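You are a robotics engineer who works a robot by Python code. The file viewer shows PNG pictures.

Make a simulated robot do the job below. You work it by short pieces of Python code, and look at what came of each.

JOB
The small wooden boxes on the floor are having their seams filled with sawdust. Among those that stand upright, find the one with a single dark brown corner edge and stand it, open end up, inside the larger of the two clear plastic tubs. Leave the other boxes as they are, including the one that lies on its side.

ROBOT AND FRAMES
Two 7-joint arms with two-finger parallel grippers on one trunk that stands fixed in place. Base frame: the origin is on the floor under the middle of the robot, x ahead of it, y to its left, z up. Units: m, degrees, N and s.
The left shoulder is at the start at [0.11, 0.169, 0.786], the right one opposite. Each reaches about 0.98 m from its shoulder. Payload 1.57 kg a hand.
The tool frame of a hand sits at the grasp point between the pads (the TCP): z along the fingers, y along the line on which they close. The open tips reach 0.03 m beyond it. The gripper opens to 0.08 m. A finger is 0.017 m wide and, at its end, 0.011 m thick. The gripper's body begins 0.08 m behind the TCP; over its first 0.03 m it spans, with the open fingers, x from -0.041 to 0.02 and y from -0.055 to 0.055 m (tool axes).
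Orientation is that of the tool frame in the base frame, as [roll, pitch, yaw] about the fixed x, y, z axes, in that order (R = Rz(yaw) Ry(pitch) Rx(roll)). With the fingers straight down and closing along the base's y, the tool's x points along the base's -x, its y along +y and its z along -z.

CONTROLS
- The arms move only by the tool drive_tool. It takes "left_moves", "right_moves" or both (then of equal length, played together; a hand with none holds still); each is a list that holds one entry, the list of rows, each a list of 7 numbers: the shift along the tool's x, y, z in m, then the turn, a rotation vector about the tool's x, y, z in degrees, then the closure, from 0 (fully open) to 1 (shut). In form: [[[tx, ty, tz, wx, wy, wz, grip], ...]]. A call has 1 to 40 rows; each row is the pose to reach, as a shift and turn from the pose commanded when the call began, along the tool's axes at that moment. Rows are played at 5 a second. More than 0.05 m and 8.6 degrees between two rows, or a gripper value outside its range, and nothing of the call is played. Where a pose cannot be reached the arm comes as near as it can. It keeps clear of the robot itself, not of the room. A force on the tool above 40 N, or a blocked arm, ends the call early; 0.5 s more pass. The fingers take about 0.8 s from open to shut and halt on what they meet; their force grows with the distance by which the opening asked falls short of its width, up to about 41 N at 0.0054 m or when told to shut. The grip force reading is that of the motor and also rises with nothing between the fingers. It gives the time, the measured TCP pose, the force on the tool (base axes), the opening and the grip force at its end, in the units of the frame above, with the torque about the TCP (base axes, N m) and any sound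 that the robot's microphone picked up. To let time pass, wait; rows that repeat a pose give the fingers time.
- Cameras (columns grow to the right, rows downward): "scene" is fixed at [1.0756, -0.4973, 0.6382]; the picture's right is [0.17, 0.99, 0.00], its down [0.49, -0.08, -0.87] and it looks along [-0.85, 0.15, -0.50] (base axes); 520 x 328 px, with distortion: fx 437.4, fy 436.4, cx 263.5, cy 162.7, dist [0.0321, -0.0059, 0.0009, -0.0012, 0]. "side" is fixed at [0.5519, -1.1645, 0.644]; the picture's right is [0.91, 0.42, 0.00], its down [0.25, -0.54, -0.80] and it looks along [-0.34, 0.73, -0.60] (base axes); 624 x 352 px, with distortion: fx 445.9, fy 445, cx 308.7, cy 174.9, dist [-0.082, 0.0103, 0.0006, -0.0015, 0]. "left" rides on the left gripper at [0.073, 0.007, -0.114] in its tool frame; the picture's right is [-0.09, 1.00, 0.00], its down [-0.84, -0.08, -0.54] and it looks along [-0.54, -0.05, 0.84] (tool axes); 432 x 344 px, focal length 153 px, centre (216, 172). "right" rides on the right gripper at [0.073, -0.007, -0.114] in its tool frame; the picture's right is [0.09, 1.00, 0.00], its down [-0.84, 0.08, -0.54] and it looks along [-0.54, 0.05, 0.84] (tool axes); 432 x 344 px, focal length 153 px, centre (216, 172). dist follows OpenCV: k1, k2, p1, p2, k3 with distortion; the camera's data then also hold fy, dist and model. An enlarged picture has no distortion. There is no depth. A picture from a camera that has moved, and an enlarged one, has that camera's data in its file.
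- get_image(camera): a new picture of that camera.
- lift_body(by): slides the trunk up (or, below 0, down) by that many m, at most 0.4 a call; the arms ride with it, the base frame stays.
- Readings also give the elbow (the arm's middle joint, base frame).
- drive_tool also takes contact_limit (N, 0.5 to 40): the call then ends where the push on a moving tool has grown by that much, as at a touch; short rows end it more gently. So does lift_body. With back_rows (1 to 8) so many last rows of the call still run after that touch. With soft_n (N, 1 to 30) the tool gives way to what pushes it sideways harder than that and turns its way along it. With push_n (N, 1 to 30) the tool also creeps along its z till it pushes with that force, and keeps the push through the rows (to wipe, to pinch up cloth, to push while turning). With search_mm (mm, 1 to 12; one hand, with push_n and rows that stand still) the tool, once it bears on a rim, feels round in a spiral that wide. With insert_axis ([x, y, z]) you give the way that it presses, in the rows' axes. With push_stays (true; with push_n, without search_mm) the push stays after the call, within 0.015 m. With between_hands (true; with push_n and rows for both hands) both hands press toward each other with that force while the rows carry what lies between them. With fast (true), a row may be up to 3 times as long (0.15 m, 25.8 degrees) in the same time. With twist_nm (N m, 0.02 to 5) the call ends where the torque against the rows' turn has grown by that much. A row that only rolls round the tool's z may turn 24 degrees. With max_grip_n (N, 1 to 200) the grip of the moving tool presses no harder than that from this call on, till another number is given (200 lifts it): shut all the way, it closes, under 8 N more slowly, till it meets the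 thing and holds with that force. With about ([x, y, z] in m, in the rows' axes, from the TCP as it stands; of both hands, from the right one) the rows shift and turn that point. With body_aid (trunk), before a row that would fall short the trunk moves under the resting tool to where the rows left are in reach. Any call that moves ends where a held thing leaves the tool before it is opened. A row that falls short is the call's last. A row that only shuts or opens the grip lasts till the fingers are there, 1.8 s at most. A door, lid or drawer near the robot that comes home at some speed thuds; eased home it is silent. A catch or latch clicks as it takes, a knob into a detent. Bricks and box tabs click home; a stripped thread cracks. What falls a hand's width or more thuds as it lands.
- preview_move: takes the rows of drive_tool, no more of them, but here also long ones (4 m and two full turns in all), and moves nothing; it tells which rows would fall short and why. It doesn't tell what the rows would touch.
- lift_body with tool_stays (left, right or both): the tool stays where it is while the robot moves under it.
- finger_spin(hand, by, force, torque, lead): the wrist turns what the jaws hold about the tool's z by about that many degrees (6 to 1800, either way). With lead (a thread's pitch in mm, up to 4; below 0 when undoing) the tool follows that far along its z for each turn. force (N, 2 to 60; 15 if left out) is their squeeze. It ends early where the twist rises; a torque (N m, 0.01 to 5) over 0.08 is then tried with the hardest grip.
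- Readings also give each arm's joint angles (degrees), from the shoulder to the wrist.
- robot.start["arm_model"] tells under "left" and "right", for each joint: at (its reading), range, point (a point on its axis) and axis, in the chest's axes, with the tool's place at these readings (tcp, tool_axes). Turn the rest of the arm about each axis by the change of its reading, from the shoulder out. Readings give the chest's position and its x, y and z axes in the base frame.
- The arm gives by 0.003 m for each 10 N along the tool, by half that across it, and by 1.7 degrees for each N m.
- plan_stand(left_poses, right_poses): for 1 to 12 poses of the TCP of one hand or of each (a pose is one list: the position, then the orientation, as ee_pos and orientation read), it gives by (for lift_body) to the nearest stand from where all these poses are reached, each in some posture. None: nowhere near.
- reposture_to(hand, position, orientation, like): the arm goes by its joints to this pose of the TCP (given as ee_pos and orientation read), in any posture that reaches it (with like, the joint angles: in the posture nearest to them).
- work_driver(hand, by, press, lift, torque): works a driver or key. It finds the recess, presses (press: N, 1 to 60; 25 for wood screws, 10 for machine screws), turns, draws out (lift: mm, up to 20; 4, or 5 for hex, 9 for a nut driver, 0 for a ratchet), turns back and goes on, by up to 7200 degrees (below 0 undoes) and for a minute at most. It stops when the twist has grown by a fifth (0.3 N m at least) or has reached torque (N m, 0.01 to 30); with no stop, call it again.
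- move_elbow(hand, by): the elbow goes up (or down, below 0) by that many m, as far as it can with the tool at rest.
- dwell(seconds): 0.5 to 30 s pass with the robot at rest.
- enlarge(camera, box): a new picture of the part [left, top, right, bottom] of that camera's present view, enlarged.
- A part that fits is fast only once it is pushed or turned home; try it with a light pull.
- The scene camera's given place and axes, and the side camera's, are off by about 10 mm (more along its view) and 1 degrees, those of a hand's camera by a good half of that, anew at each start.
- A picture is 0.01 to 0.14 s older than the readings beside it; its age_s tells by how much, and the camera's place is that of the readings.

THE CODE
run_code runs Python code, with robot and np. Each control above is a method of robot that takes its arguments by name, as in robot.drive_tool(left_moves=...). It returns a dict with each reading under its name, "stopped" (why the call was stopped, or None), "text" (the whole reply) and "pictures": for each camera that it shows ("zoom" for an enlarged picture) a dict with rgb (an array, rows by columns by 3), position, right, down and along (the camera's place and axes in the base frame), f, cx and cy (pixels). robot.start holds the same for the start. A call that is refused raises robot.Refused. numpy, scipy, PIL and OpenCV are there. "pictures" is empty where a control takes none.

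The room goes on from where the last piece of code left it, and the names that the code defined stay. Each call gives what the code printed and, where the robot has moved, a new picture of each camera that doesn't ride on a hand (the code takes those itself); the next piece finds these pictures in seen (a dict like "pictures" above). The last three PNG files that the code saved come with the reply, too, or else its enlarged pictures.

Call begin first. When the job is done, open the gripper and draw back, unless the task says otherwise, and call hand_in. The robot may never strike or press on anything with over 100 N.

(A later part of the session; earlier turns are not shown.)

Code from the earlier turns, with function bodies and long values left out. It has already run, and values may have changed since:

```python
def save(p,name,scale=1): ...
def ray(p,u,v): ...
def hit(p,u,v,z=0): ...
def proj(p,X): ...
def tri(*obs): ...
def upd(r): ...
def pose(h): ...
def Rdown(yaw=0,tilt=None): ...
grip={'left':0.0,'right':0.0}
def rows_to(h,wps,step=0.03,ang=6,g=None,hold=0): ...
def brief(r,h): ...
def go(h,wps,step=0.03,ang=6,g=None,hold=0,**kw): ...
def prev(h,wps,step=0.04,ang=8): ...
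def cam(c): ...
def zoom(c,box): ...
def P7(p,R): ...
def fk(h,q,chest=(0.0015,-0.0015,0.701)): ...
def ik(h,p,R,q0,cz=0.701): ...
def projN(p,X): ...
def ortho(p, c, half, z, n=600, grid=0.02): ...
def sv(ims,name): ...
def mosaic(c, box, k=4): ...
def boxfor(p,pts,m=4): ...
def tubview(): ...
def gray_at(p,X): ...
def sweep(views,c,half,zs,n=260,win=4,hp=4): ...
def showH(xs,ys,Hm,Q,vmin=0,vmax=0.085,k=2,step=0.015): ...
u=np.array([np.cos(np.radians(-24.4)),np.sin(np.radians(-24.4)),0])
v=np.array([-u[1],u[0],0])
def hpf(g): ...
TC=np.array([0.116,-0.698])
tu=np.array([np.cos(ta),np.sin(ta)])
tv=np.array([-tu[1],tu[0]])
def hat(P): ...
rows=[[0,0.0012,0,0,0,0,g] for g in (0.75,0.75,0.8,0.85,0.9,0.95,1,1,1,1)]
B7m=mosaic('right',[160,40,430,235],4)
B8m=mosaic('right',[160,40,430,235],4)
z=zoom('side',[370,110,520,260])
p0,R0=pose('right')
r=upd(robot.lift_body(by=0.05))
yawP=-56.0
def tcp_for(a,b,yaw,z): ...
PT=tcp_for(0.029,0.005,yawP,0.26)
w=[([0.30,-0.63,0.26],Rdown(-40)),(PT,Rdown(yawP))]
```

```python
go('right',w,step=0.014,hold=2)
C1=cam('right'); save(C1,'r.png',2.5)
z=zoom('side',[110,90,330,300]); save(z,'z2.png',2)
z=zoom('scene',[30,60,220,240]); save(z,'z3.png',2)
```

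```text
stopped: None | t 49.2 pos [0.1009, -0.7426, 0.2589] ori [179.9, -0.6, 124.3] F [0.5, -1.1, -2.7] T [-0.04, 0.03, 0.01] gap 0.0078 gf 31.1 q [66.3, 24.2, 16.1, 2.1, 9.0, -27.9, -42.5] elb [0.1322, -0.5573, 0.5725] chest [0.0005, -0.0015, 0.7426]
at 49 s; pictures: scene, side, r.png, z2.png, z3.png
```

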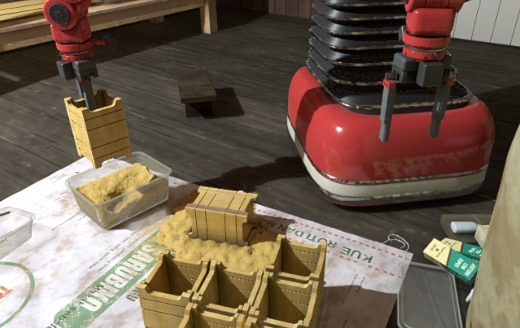

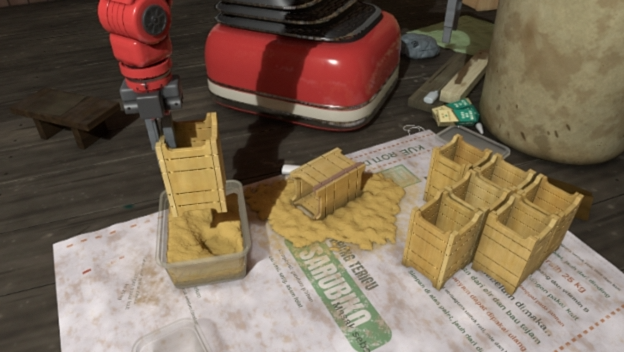

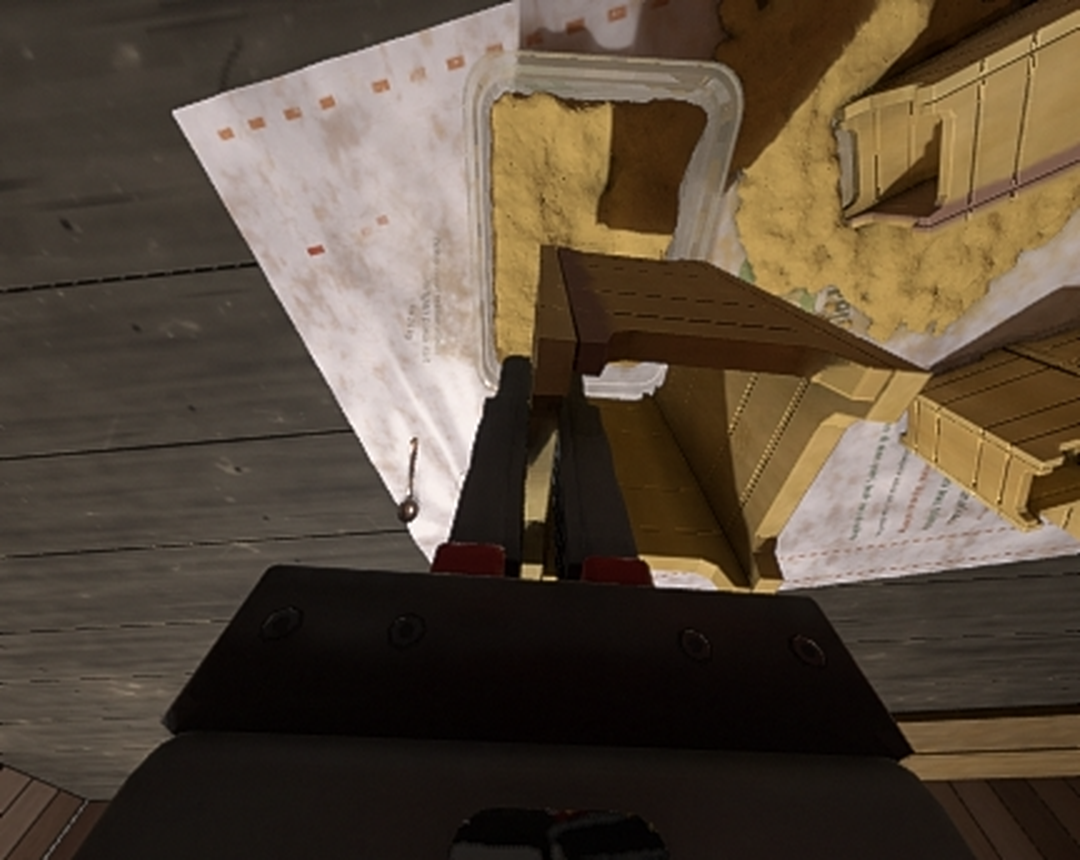

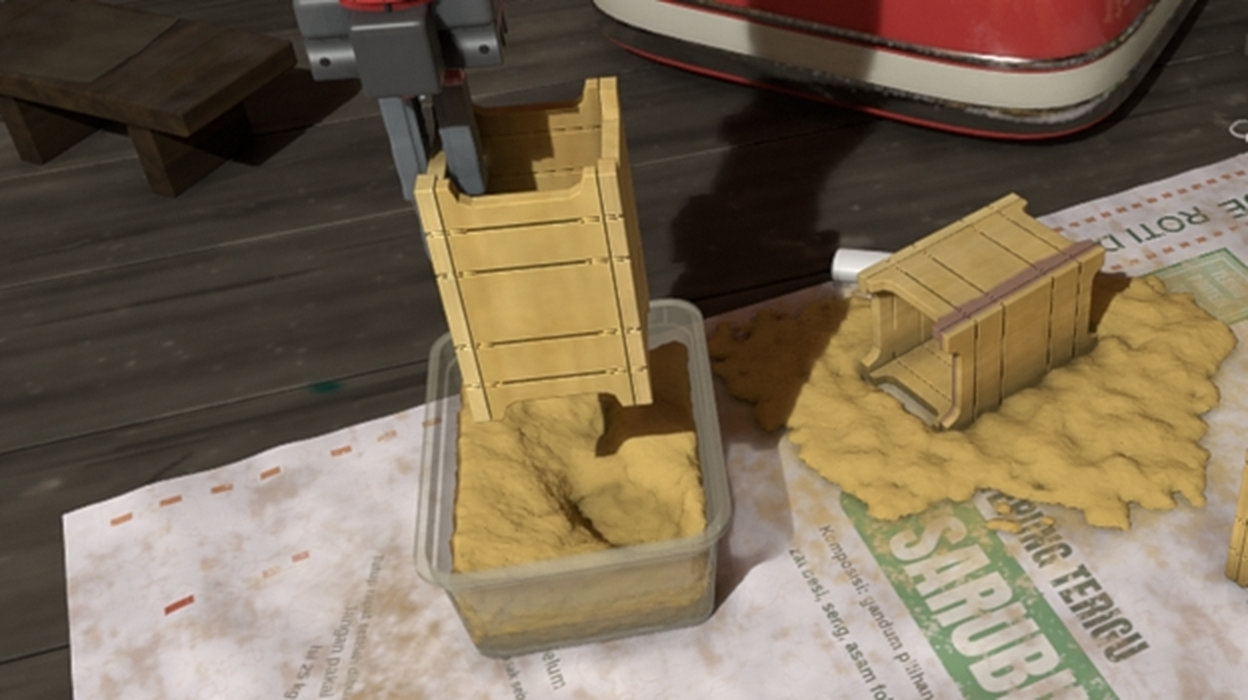

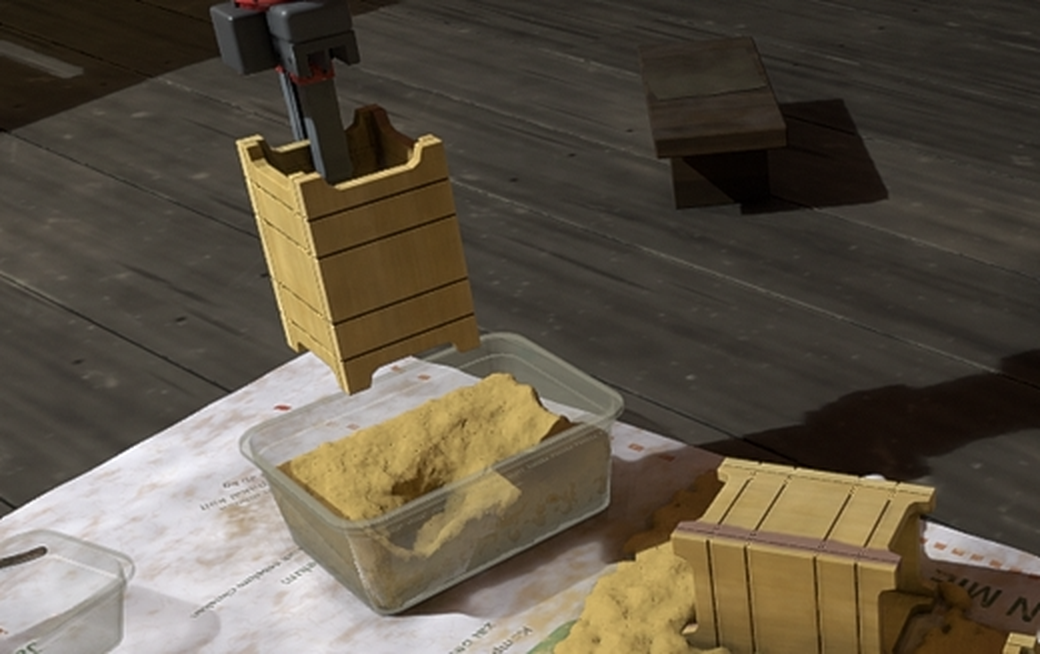

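```python
r=upd(robot.lift_body(by=-0.065,contact_limit=4)); brief(r,'right'); print(r['left_ee_pos'])
go('right',[(tcp_for(0.029,0.005,yawP,0.188),Rdown(yawP))],step=0.004,hold=2,contact_limit=4)
r=upd(robot.dwell(seconds=2)); brief(r,'right')
C2=cam('right'); save(C2,'r.png',2.5)
Zs=zoom('side',[130,130,290,300]); save(Zs,'z2.png',2)
Zc=zoom('scene',[45,100,195,240]); save(Zc,'z3.png',2)
```

```text
stopped: None | t 53.2 pos [0.1034, -0.7427, 0.2041] ori [179.7, -0.3, 124.3] F [0.5, -0.3, -1.9] T [-0.01, 0.06, -0.02] gap 0.0078 gf 30.3 q [67.4, 24.3, 15.4, 1.7, 8.8, -27.5, -42.5] elb [0.1264, -0.5618, 0.52] chest [0.0002, -0.0019, 0.6909]
  ! left hand out of reach, approached as far as the arm can: row 1 (row 1: the arm would meet the robot's body; short by 0.01 m and 0.0 degrees)
[0.4299, -0.1401, 0.2707]
stopped: None | t 55.0 pos [0.1017, -0.7412, 0.1868] ori [-179.8, 0.4, 123.6] F [0.7, 1.2, -2.5] T [-0.03, 0.02, 0.03] gap 0.0078 gf 30.5 q [69.6, 24.1, 13.9, 1.2, 8.5, -26.2, -41.7] elb [0.1242, -0.5596, 0.5124] chest [0.0002, -0.0018, 0.6909]
stopped: None | t 57.0 pos [0.1019, -0.7412, 0.1867] ori [-179.8, 0.4, 123.6] F [0.2, 0.9, -1.8] T [-0.01, 0.06, 0.01] gap 0.0078 gf 30.1 q [69.6, 24.1, 13.9, 1.2, 8.6, -26.2, -41.7] elb [0.1242, -0.5596, 0.5124] chest [0.0002, -0.0019, 0.6909]
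at 57 s; pictures: scene, side, r.png, z2.png, z3.png
```

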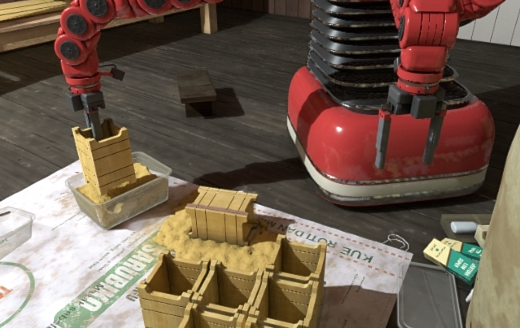

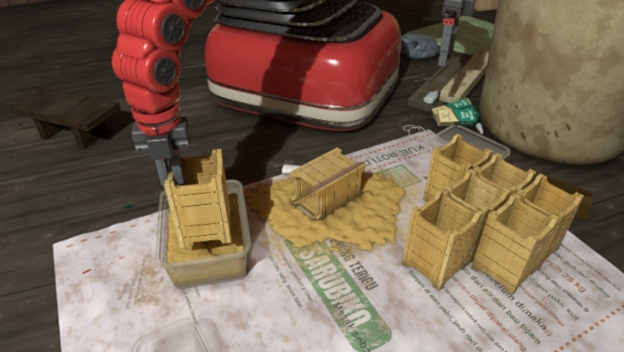

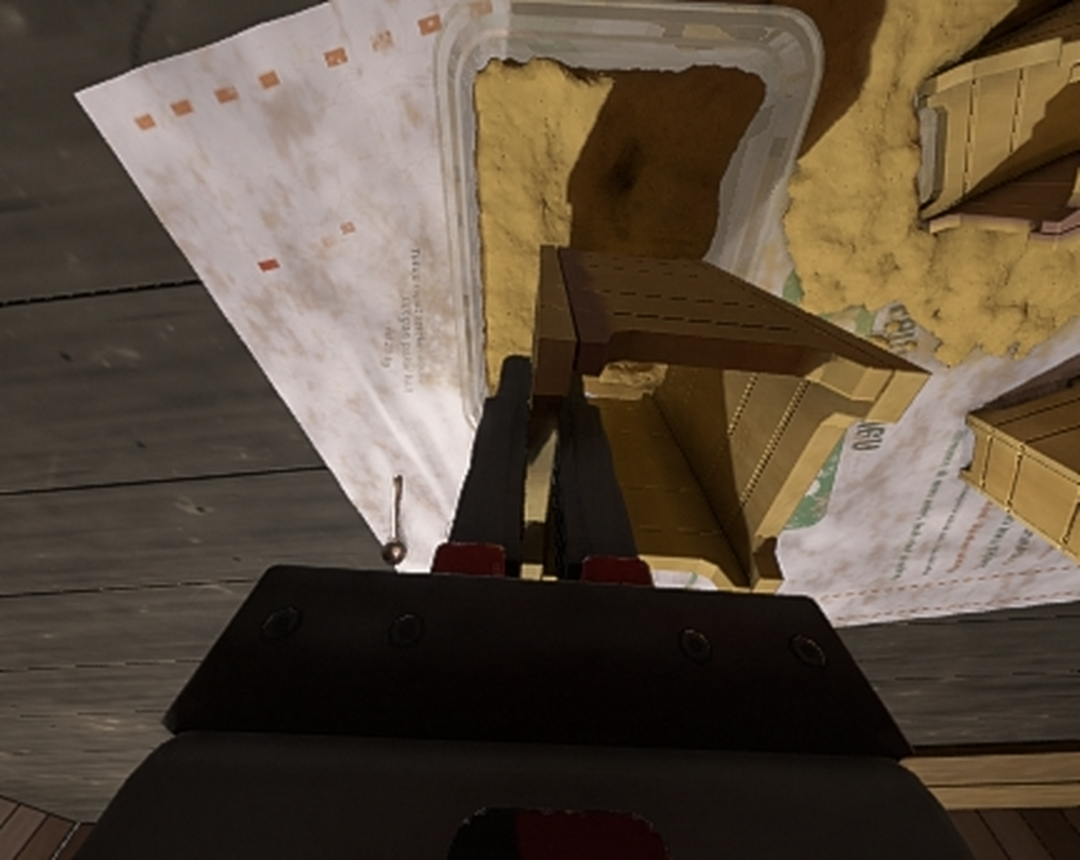

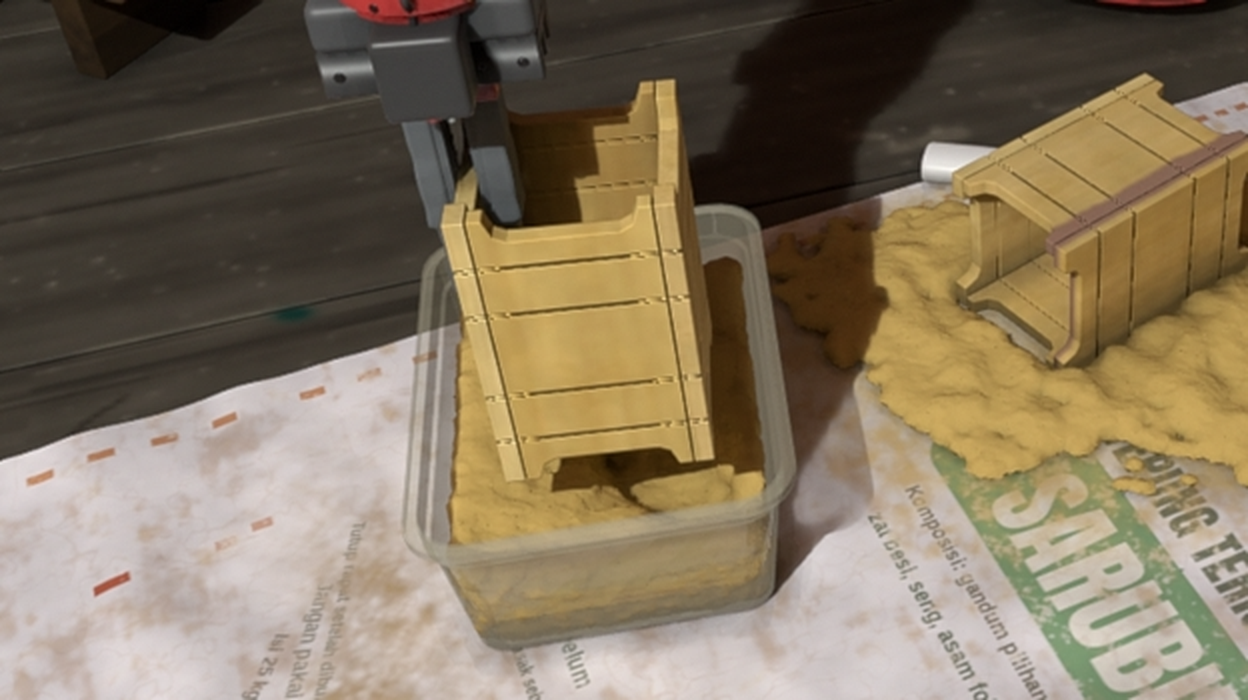

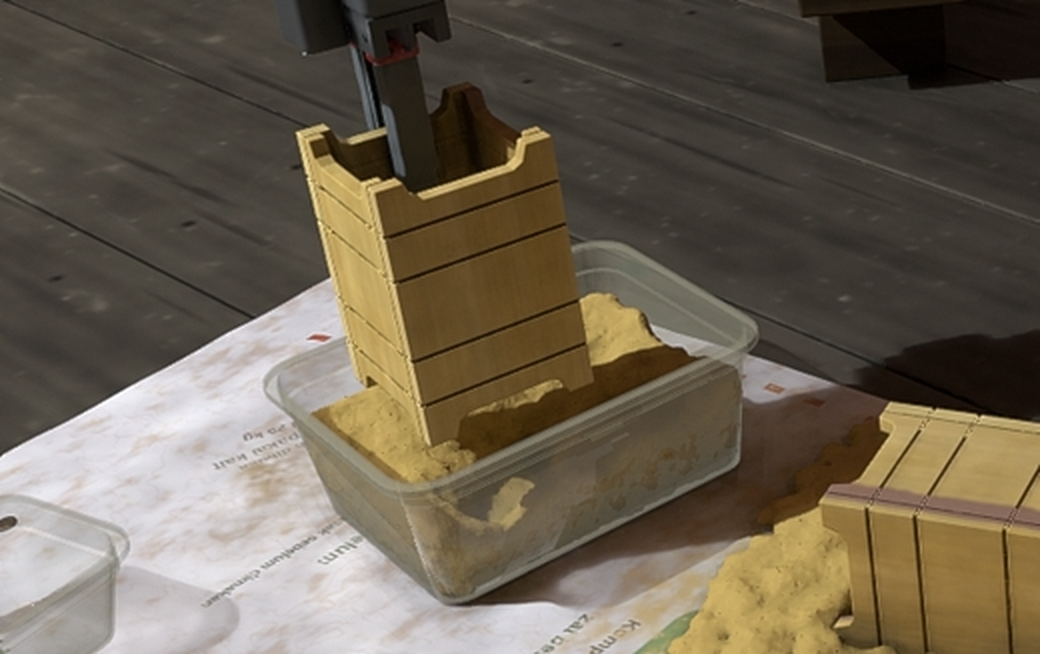

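```python
w=[(tcp_for(0.030,0.005,yawP,0.165),Rdown(yawP+0.5)),(tcp_for(0.030,0.005,yawP,0.135),Rdown(yawP+0.5))]
r=prev('right',w,step=0.004)
if 'every row' in r['text']:
    r=go('right',w,step=0.0018,contact_limit=2.5); print(r['text'])
    r=upd(robot.dwell(seconds=2)); brief(r,'right')
    Zs=zoom('side',[130,130,290,300]); save(Zs,'z2.png',2)
    Zc=zoom('scene',[45,100,195,240]); save(Zc,'z3.png',2)
```

```text
14 right hand would fall short: row 9, 10, 11, 12, 13, 14 (row 9: the arm can't take that pose from this posture; short by 0.005 m and 0.0 degrees; the last pose is in reach with the trunk moved by -0.05 m; with body_aid the robot looks for a place from which the rows are in reach)
at 57 s; pictures: scene, side
```

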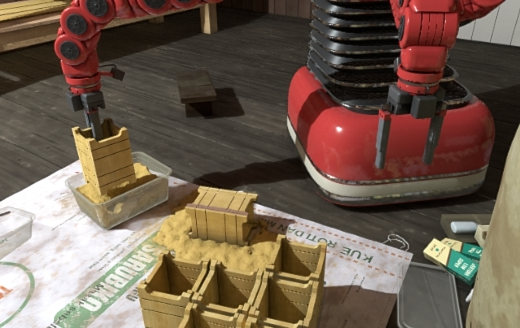

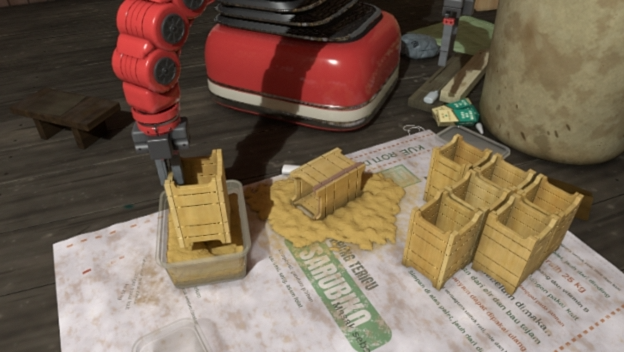

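```python
w=[([0.495,-0.15,0.275],Rdown(0))]
r=prev('left',w)
if 'every row' in r['text']:
    go('left',w,step=0.015,hold=1)
    go('right',[(tcp_for(0.029,0.005,yawP,0.21),Rdown(yawP))],step=0.006,hold=1)
    r=upd(robot.lift_body(by=-0.055,tool_stays='right')); brief(r,'right'); print(r['left_ee_pos'],r['left_elbow'],r['left_wrist_force'],r['trunk travel left (down, up)'])
    w=[(tcp_for(0.030,0.005,yawP,0.175),Rdown(yawP+0.5)),(tcp_for(0.030,0.005,yawP,0.115),Rdown(yawP+0.5))]
    r=prev('right',w,step=0.005)
```

```text
2 every row is in reach
stopped: None | t 58.5 pos [0.4937, -0.1468, 0.2759] ori [-179.8, 0.0, -180.0] F [1.5, -1.4, -0.8] T [-0.02, -0.01, -0.02] gap 0.0799 gf 0.1 q [-4.5, 12.9, -32.8, 17.1, -53.1, -39.1, 27.0] elb [0.3212, -0.0586, 0.4984] chest [0.0004, -0.0018, 0.6909]
stopped: None | t 59.7 pos [0.1021, -0.7418, 0.2098] ori [179.9, -0.1, 124.2] F [0.2, 0.4, -1.4] T [-0.04, 0.07, 0.0] gap 0.0078 gf 30.4 q [65.6, 24.4, 16.6, 1.9, 9.2, -27.9, -42.9] elb [0.1328, -0.5578, 0.5225] chest [0.0004, -0.0018, 0.6909]
stopped: None | t 61.3 pos [0.1022, -0.742, 0.2102] ori [179.9, -0.1, 124.2] F [-0.5, 0.0, -1.2] T [-0.05, 0.08, 0.01] gap 0.0078 gf 30.4 q [58.1, 24.3, 22.2, 4.8, 11.9, -32.2, -44.0] elb [0.1371, -0.5523, 0.4887] chest [0.002, -0.0003, 0.6336]
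[0.4929, -0.147, 0.2212] [0.3221, -0.0588, 0.4382] [-0.1, -0.5, 0.3] [-0.033, 0.857]
20 every row is in reach
at 61 s; pictures: scene, side
```

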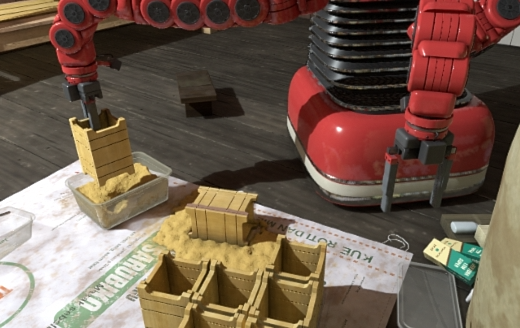

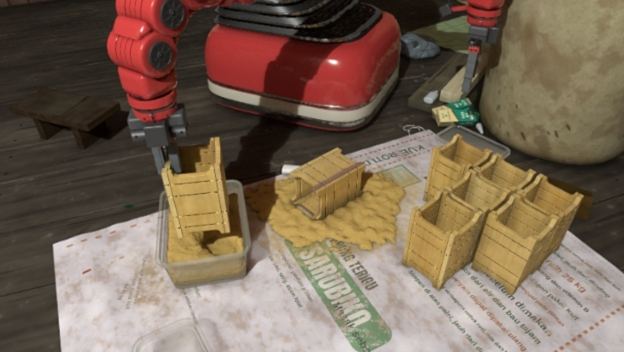

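```python
go('right',[(tcp_for(0.030,0.005,yawP,0.172),Rdown(yawP+0.5))],step=0.004,hold=1,contact_limit=4)
r=upd(robot.dwell(seconds=2)); brief(r,'right')
r=go('right',[(tcp_for(0.030,0.005,yawP,0.135),Rdown(yawP+0.5))],step=0.0012,contact_limit=2.5); print(r['text'])
r=upd(robot.dwell(seconds=2)); brief(r,'right')
Zs=zoom('side',[130,140,290,300]); save(Zs,'z2.png',2)
Zc=zoom('scene',[45,110,195,240]); save(Zc,'z3.png',2)
```

```text
stopped: None | t 64.6 pos [0.1021, -0.7417, 0.1723] ori [-180.0, -0.2, 124.2] F [0.1, -0.1, -3.1] T [-0.02, 0.07, 0.0] gap 0.0078 gf 29.9 q [61.9, 24.3, 19.2, 2.9, 10.6, -29.4, -43.6] elb [0.1313, -0.5549, 0.4726] chest [0.002, -0.0003, 0.6336]
stopped: None | t 66.6 pos [0.1026, -0.7417, 0.1723] ori [179.9, -0.2, 124.2] F [0.6, -0.2, -1.1] T [-0.05, 0.03, 0.02] gap 0.0078 gf 29.5 q [61.8, 24.3, 19.2, 2.9, 10.6, -29.4, -43.6] elb [0.1313, -0.5549, 0.4726] chest [0.002, -0.0003, 0.6336]
stopped: None | t 73.3 pos [0.105, -0.7438, 0.1348] ori [-180.0, 0.1, 124.7] F [-0.1, -0.1, -1.1] T [-0.03, 0.06, 0.04] gap 0.0078 gf 30.6 q [69.8, 24.3, 13.6, 1.3, 7.9, -26.6, -42.3] elb [0.1257, -0.5586, 0.4593] chest [0.002, -0.0003, 0.6336]
clock: 73.3
left_ee_pos: [0.493, -0.147, 0.221]
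left_orientation: [-179.7, 0.1, -180.0]
left_wrist_force: [0.1, 0.1, 0.5]
left_ft_torque: [-0.01, 0.01, -0.03]
left_finger_gap: 0.0799
left_grip_force: 0.1
left_joint angles: [-4.8, 13.0, -32.8, 17.2, -53.1, -39.3, 26.9]
left_elbow: [0.3221, -0.0588, 0.4382]
right_ee_pos: [0.105, -0.7438, 0.1348]
right_orientation: [-180.0, 0.1, 124.7]
right_wrist_force: [-0.1, -0.1, -1.1]
right_ft_torque: [-0.03, 0.06, 0.04]
right_finger_gap: 0.0078
right_grip_force: 30.6
right_joint angles: [69.8, 24.3, 13.6, 1.3, 7.9, -26.6, -42.3]
right_elbow: [0.1257, -0.5586, 0.4593]
right joints allow a turn about the tool's z of: [210.0, -140.0]
trunk travel left (down, up): [-0.033, 0.857]
chest position: [0.002, -0.0003, 0.6336]
chest axes: [[1.0, 0.0, -0.0017], [0.0, 1.0, 0.0024], [0.0017, -0.0024, 1.0]]
stopped: None | t 75.4 pos [0.1048, -0.7436, 0.1347] ori [179.9, 0.1, 124.7] F [0.2, -0.2, -1.7] T [-0.04, 0.03, -0.01] gap 0.0078 gf 30.0 q [69.8, 24.3, 13.7, 1.3, 8.0, -26.6, -42.3] elb [0.1257, -0.5586, 0.4593] chest [0.002, -0.0003, 0.6336]
at 76 s; pictures: scene, side, z2.png, z3.png
```

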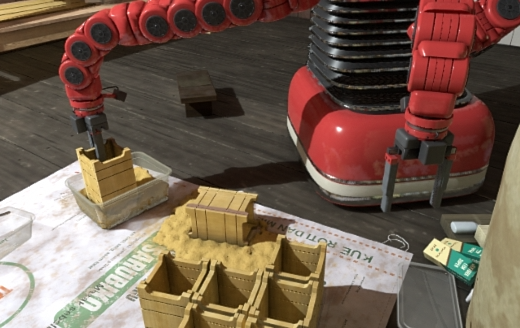

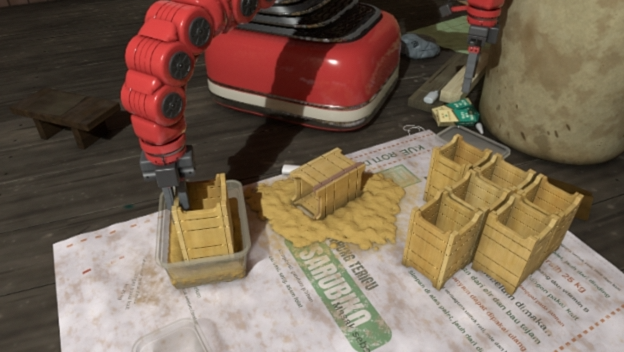

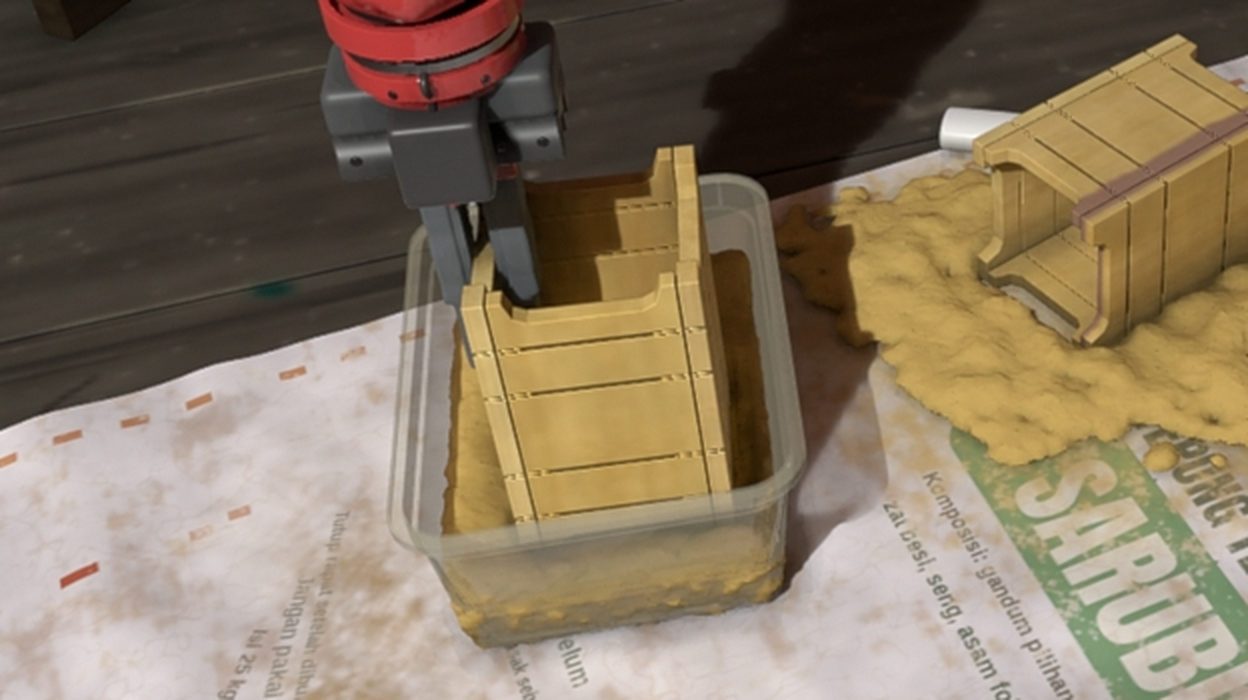

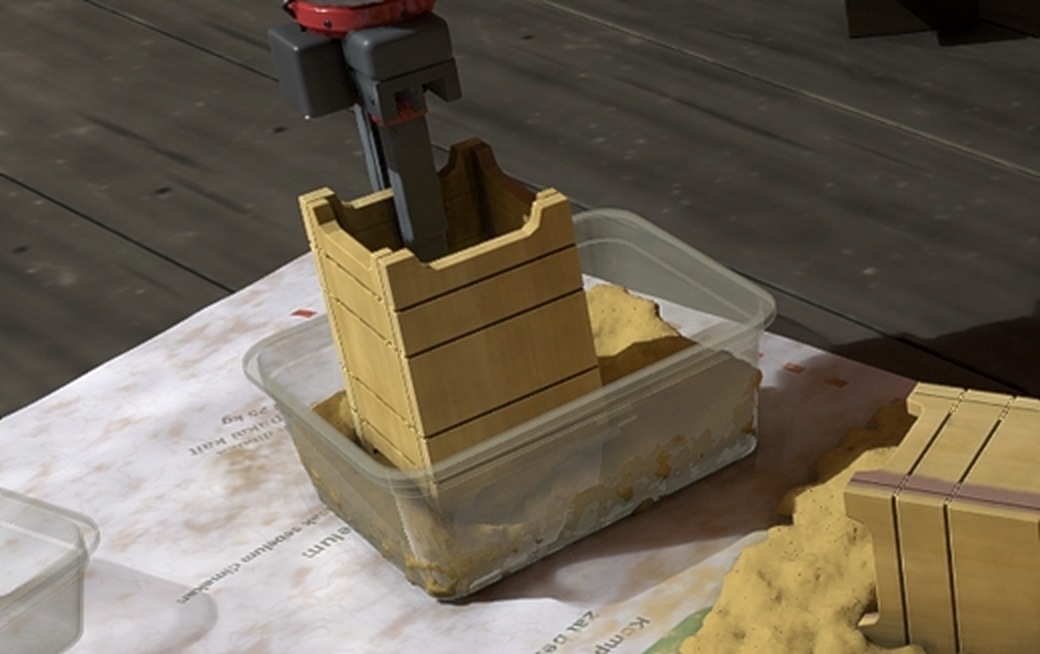

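```python
def ab(X): return np.round([(X[:2]-TC)@tu,(X[:2]-TC)@tv,X[2]],4)
print('tub bottom far-left corner',ab(tri((Zc,450/2,600/2),(Zs,778/2,598/2))[0]))
print('box top far-left',ab(tri((Zc,381/2,260/2),(Zs,700/2,281/2))[0]))
print('box top far-right',ab(tri((Zc,299/2,196/2),(Zs,463/2,287/2))[0]))
print('rim far-left',ab(tri((Zc,405/2,492/2),(Zs,795/2,482/2))[0]))
for uv in [(480,645),(778,598),(630,625)]: print('side',ab(hit(Zs,uv[0]/2,uv[1]/2,0.003)))
for uv in [(450,600),(755,450),(600,527),(335,520)]: print('scene',ab(hit(Zc,uv[0]/2,uv[1]/2,0.003)))
prev('right',[(tcp_for(0.028,0.004,yawP,0.098),Rdown(yawP+0.5))],step=0.004)
C3=cam('right'); save(C3,'r.png',2.5)
z=zoom('side',[150,230,260,300]); save(z,'z2.png',2)
```

```text
tub bottom far-left corner [ 0.0736  0.0665 -0.0065]
box top far-left [0.0653 0.0525 0.1675]
box top far-right [ 0.061  -0.034   0.1687]
rim far-left [0.086  0.0802 0.0716]
side [ 0.0818 -0.0576  0.003 ]
side [0.078  0.0661 0.003 ]
side [0.0819 0.0039 0.003 ]
scene [0.0813 0.082  0.003 ]
scene [-0.086   0.0788  0.003 ]
scene [0.0035 0.081  0.003 ]
scene [ 0.0912 -0.0136  0.003 ]
10 every row is in reach
at 81 s; pictures: scene, side, r.png, z2.png
```

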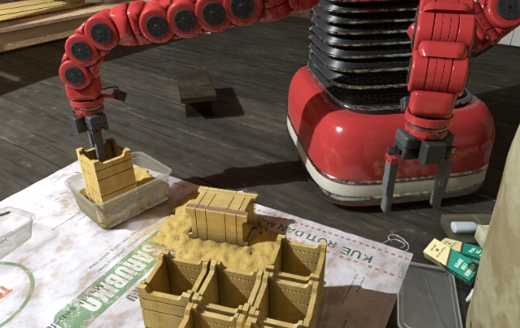

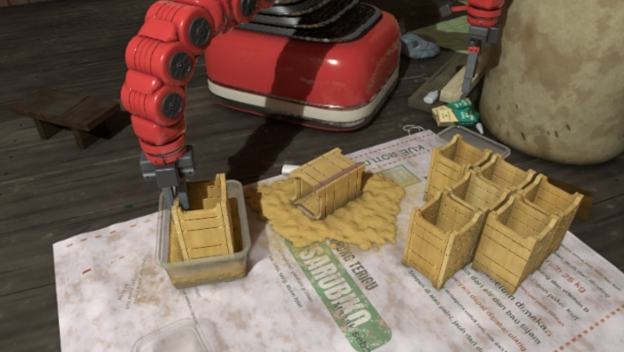

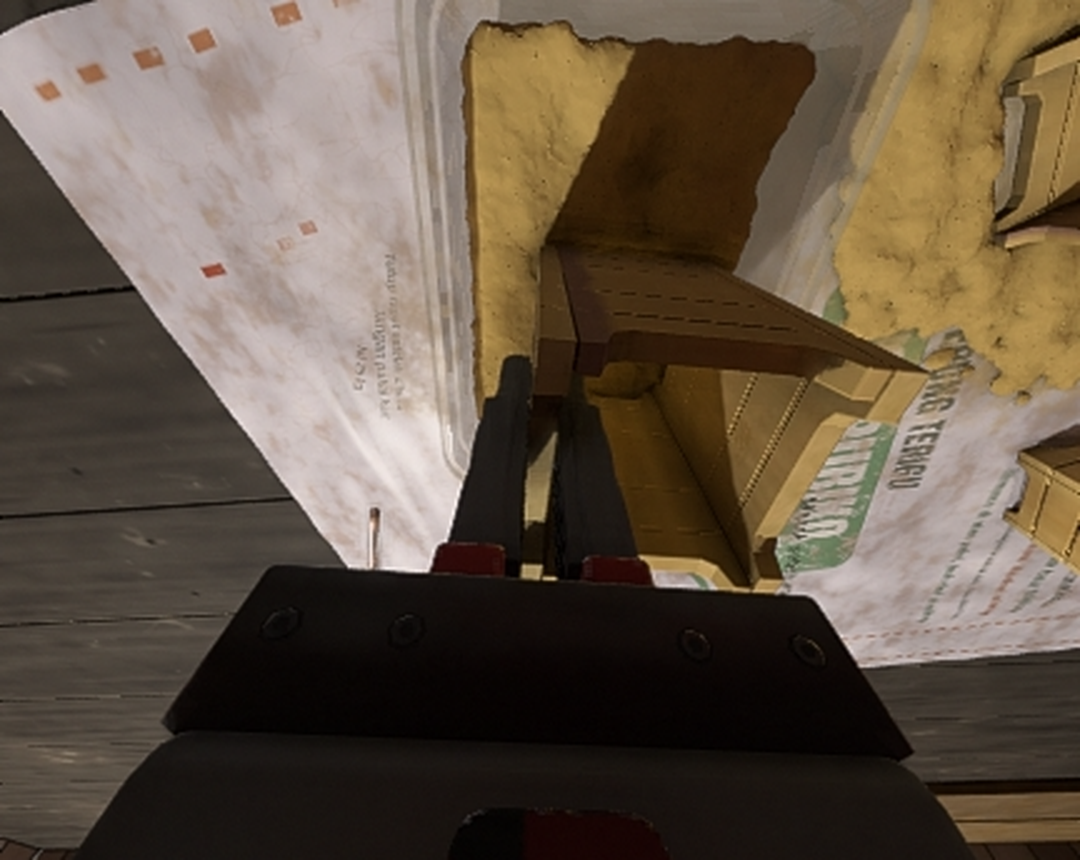

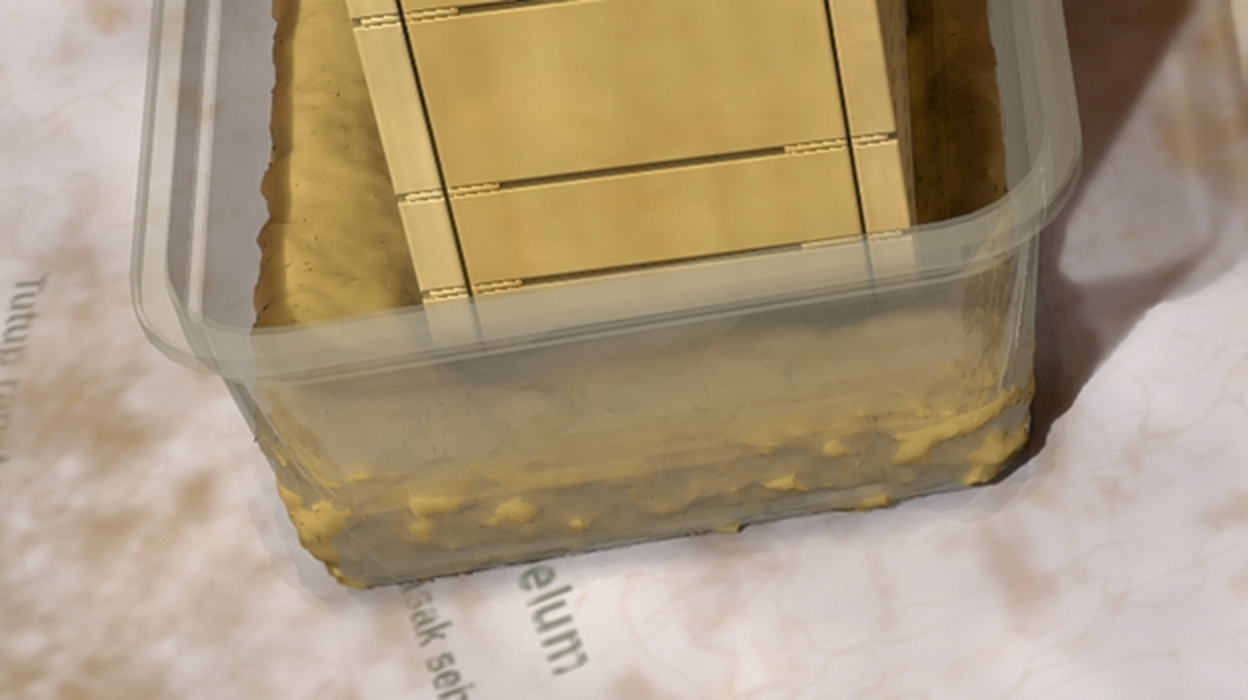

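```python
r=go('right',[(tcp_for(0.023,0.002,yawP,0.120),Rdown(yawP+0.5))],step=0.0012,contact_limit=3)
r=upd(robot.dwell(seconds=2)); brief(r,'right')
Zs=zoom('side',[130,140,290,300]); save(Zs,'z2.png',2)
Zc=zoom('scene',[45,110,195,240]); save(Zc,'z3.png',2)
```

```text
stopped: None | t 88.6 pos [0.0951, -0.7391, 0.1212] ori [179.9, 0.2, 124.7] F [0.0, -0.1, -1.6] T [-0.06, -0.02, -0.03] gap 0.0078 gf 30.3 q [70.8, 23.9, 13.5, 1.2, 8.6, -26.0, -43.1] elb [0.1203, -0.5582, 0.4474] chest [0.0019, -0.0002, 0.6336]
stopped: None | t 90.8 pos [0.0951, -0.739, 0.1211] ori [179.9, 0.2, 124.6] F [1.1, -0.1, -1.4] T [-0.02, 0.0, 0.02] gap 0.0078 gf 30.7 q [70.8, 23.9, 13.5, 1.1, 8.6, -26.0, -43.1] elb [0.1203, -0.5582, 0.4474] chest [0.0019, -0.0002, 0.6336]
at 92 s; pictures: scene, side, z2.png, z3.png
```

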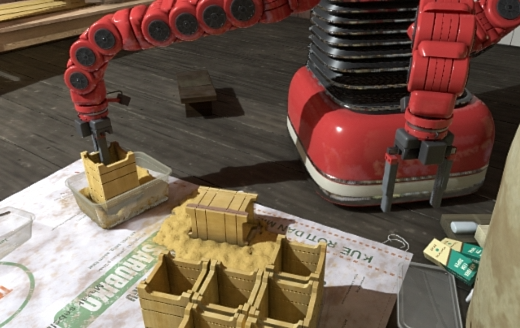

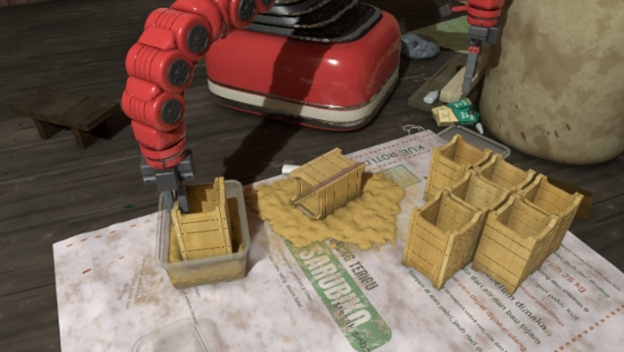

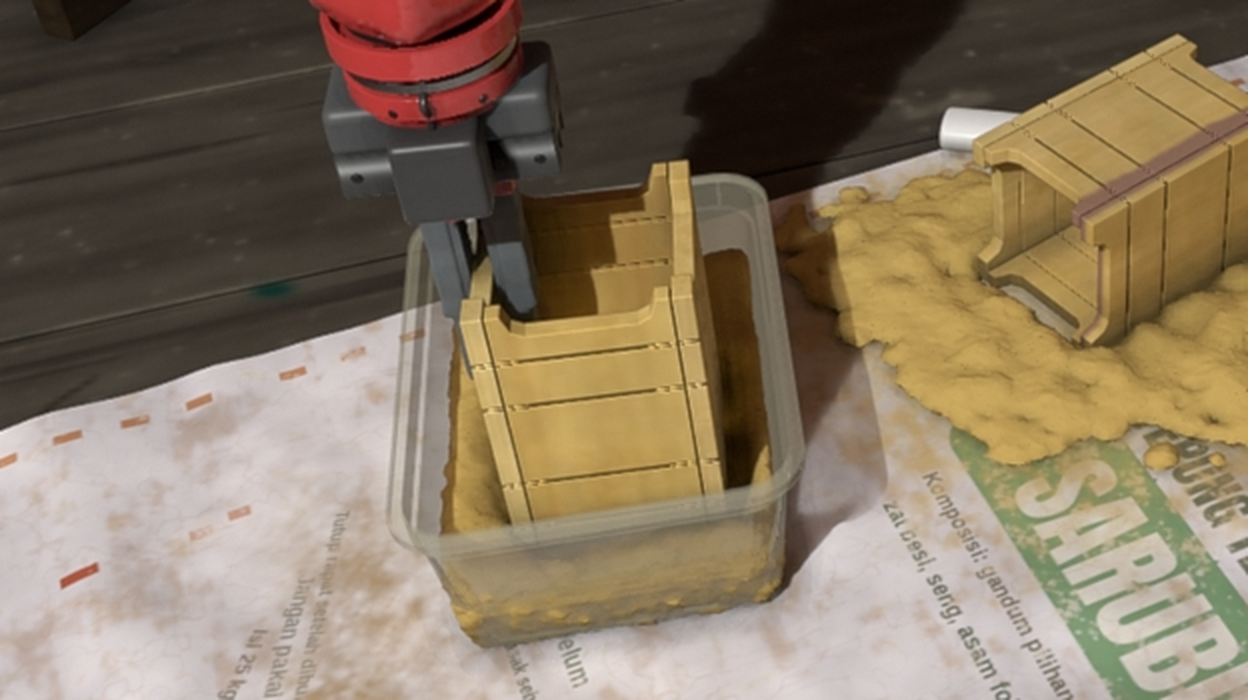

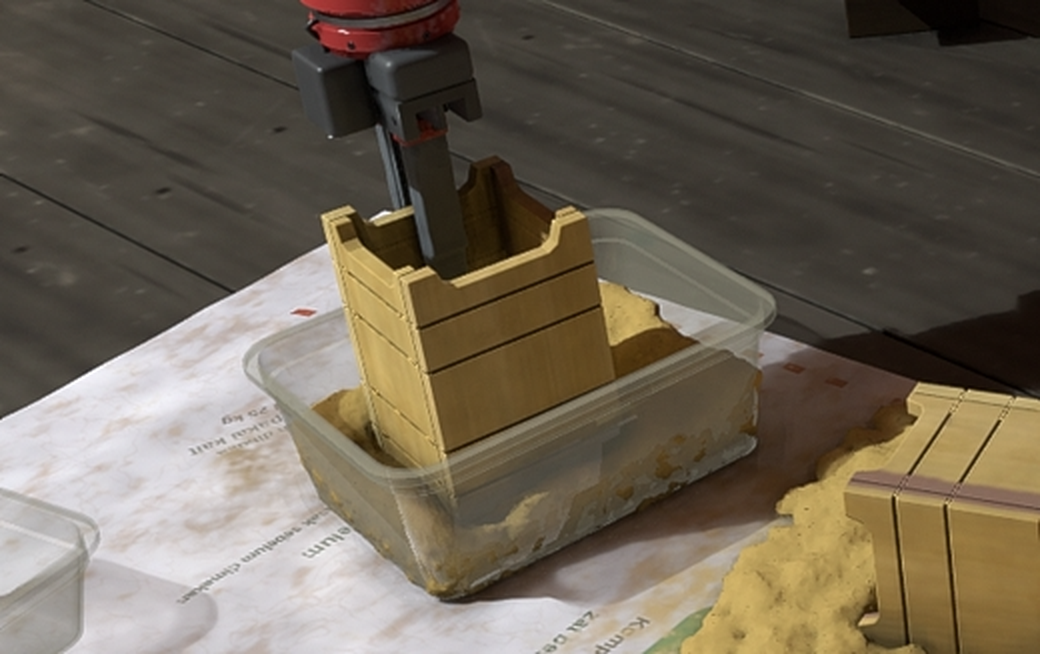

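```python
r=go('right',[(tcp_for(0.022,0.002,yawP,0.098),Rdown(yawP+0.5))],step=0.0008,contact_limit=3)
r=upd(robot.dwell(seconds=2)); brief(r,'right')
Zs=zoom('side',[130,140,290,300]); save(Zs,'z2.png',2)
Zc=zoom('scene',[45,110,195,240]); save(Zc,'z3.png',2)
```

```text
stopped: stopped in row 18 (right hand): the force on the tool changed by as much as was asked; the commanded pose now lies on the row's line, as far along as the tool got | t 99.8 pos [0.0963, -0.737, 0.1092] ori [-179.7, -0.4, 124.2] F [-0.2, 0.0, 1.0] T [0.03, -0.04, 0.0] gap 0.0078 gf 30.1 q [75.4, 23.8, 10.2, 0.9, 6.3, -25.4, -40.7] elb [0.1189, -0.5634, 0.4413] chest [0.0019, -0.0001, 0.6336]
stopped: None | t 101.9 pos [0.0964, -0.7371, 0.1092] ori [-179.7, -0.4, 124.2] F [0.1, 0.3, 1.1] T [-0.01, -0.04, -0.01] gap 0.0078 gf 30.0 q [75.4, 23.8, 10.2, 0.9, 6.3, -25.3, -40.7] elb [0.1189, -0.5634, 0.4413] chest [0.0019, -0.0001, 0.6336]
at 103 s; pictures: scene, side, z2.png, z3.png
```

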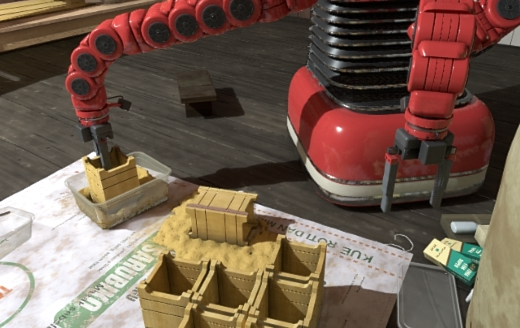

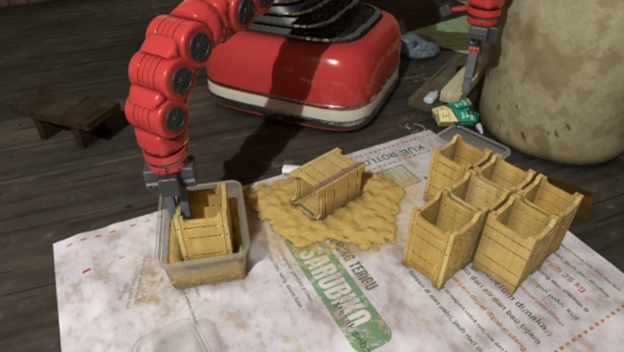

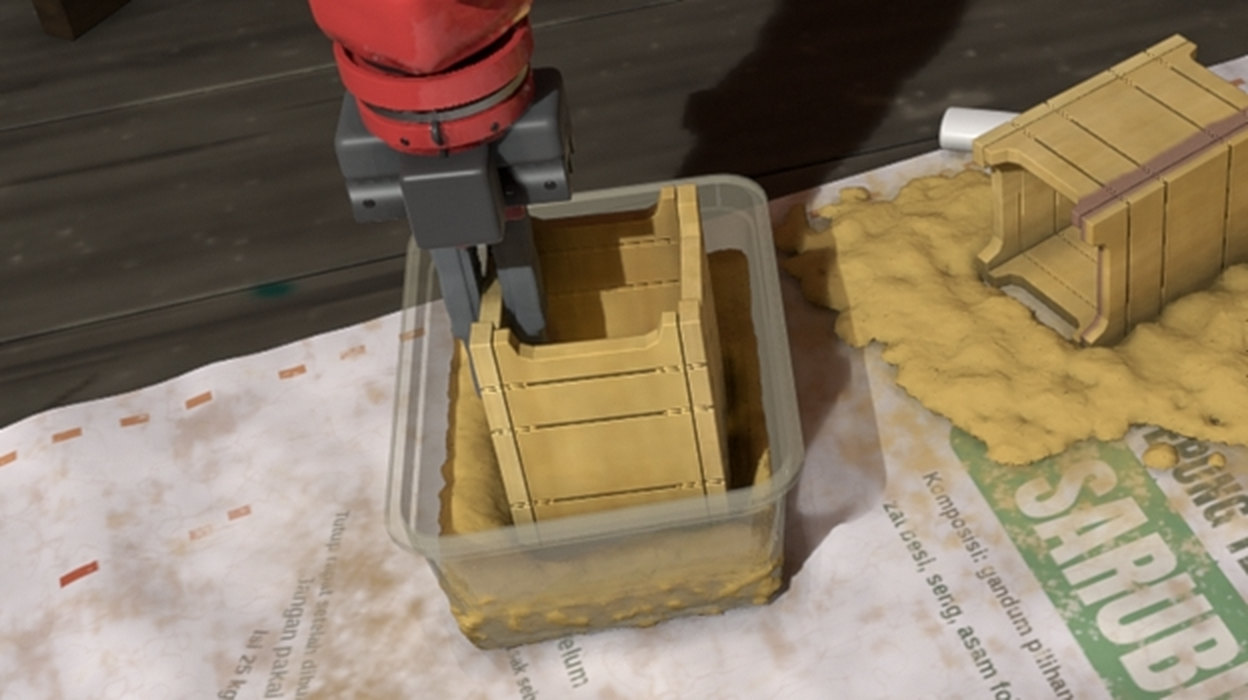

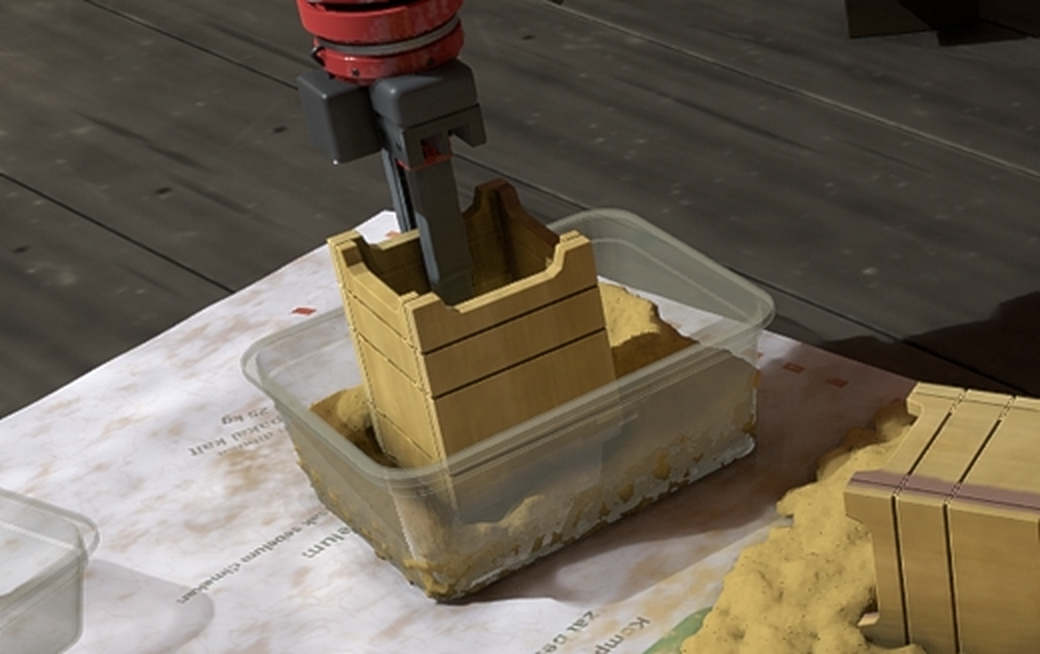

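```python
rows=[[0,0,0.0004*i,0,0,0,1.0] for i in range(1,13)]
r=upd(robot.drive_tool(right_moves=[rows],contact_limit=3)); brief(r,'right')
r=upd(robot.dwell(seconds=2)); brief(r,'right')
Zs=zoom('side',[130,140,290,300]); save(Zs,'z2.png',2)
```

```text
stopped: stopped in row 10 (right hand): the force on the tool changed by as much as was asked; the commanded pose now lies on the row's line, as far along as the tool got | t 109.3 pos [0.0961, -0.7379, 0.1081] ori [-179.8, -0.3, 124.2] F [-0.2, -0.6, 0.9] T [0.03, -0.07, -0.01] gap 0.0078 gf 30.5 q [76.4, 23.8, 9.6, 0.8, 6.0, -25.3, -40.6] elb [0.1184, -0.5614, 0.4387] chest [0.0019, -0.0001, 0.6335]
stopped: None | t 111.5 pos [0.0964, -0.7383, 0.1082] ori [-179.7, -0.4, 124.2] F [0.5, -0.7, 1.5] T [0.04, -0.05, -0.01] gap 0.0078 gf 30.7 q [76.8, 23.9, 9.3, 0.8, 5.8, -25.3, -40.3] elb [0.1184, -0.5614, 0.4387] chest [0.0019, -0.0001, 0.6336]
at 112 s; pictures: scene, side, z2.png
```

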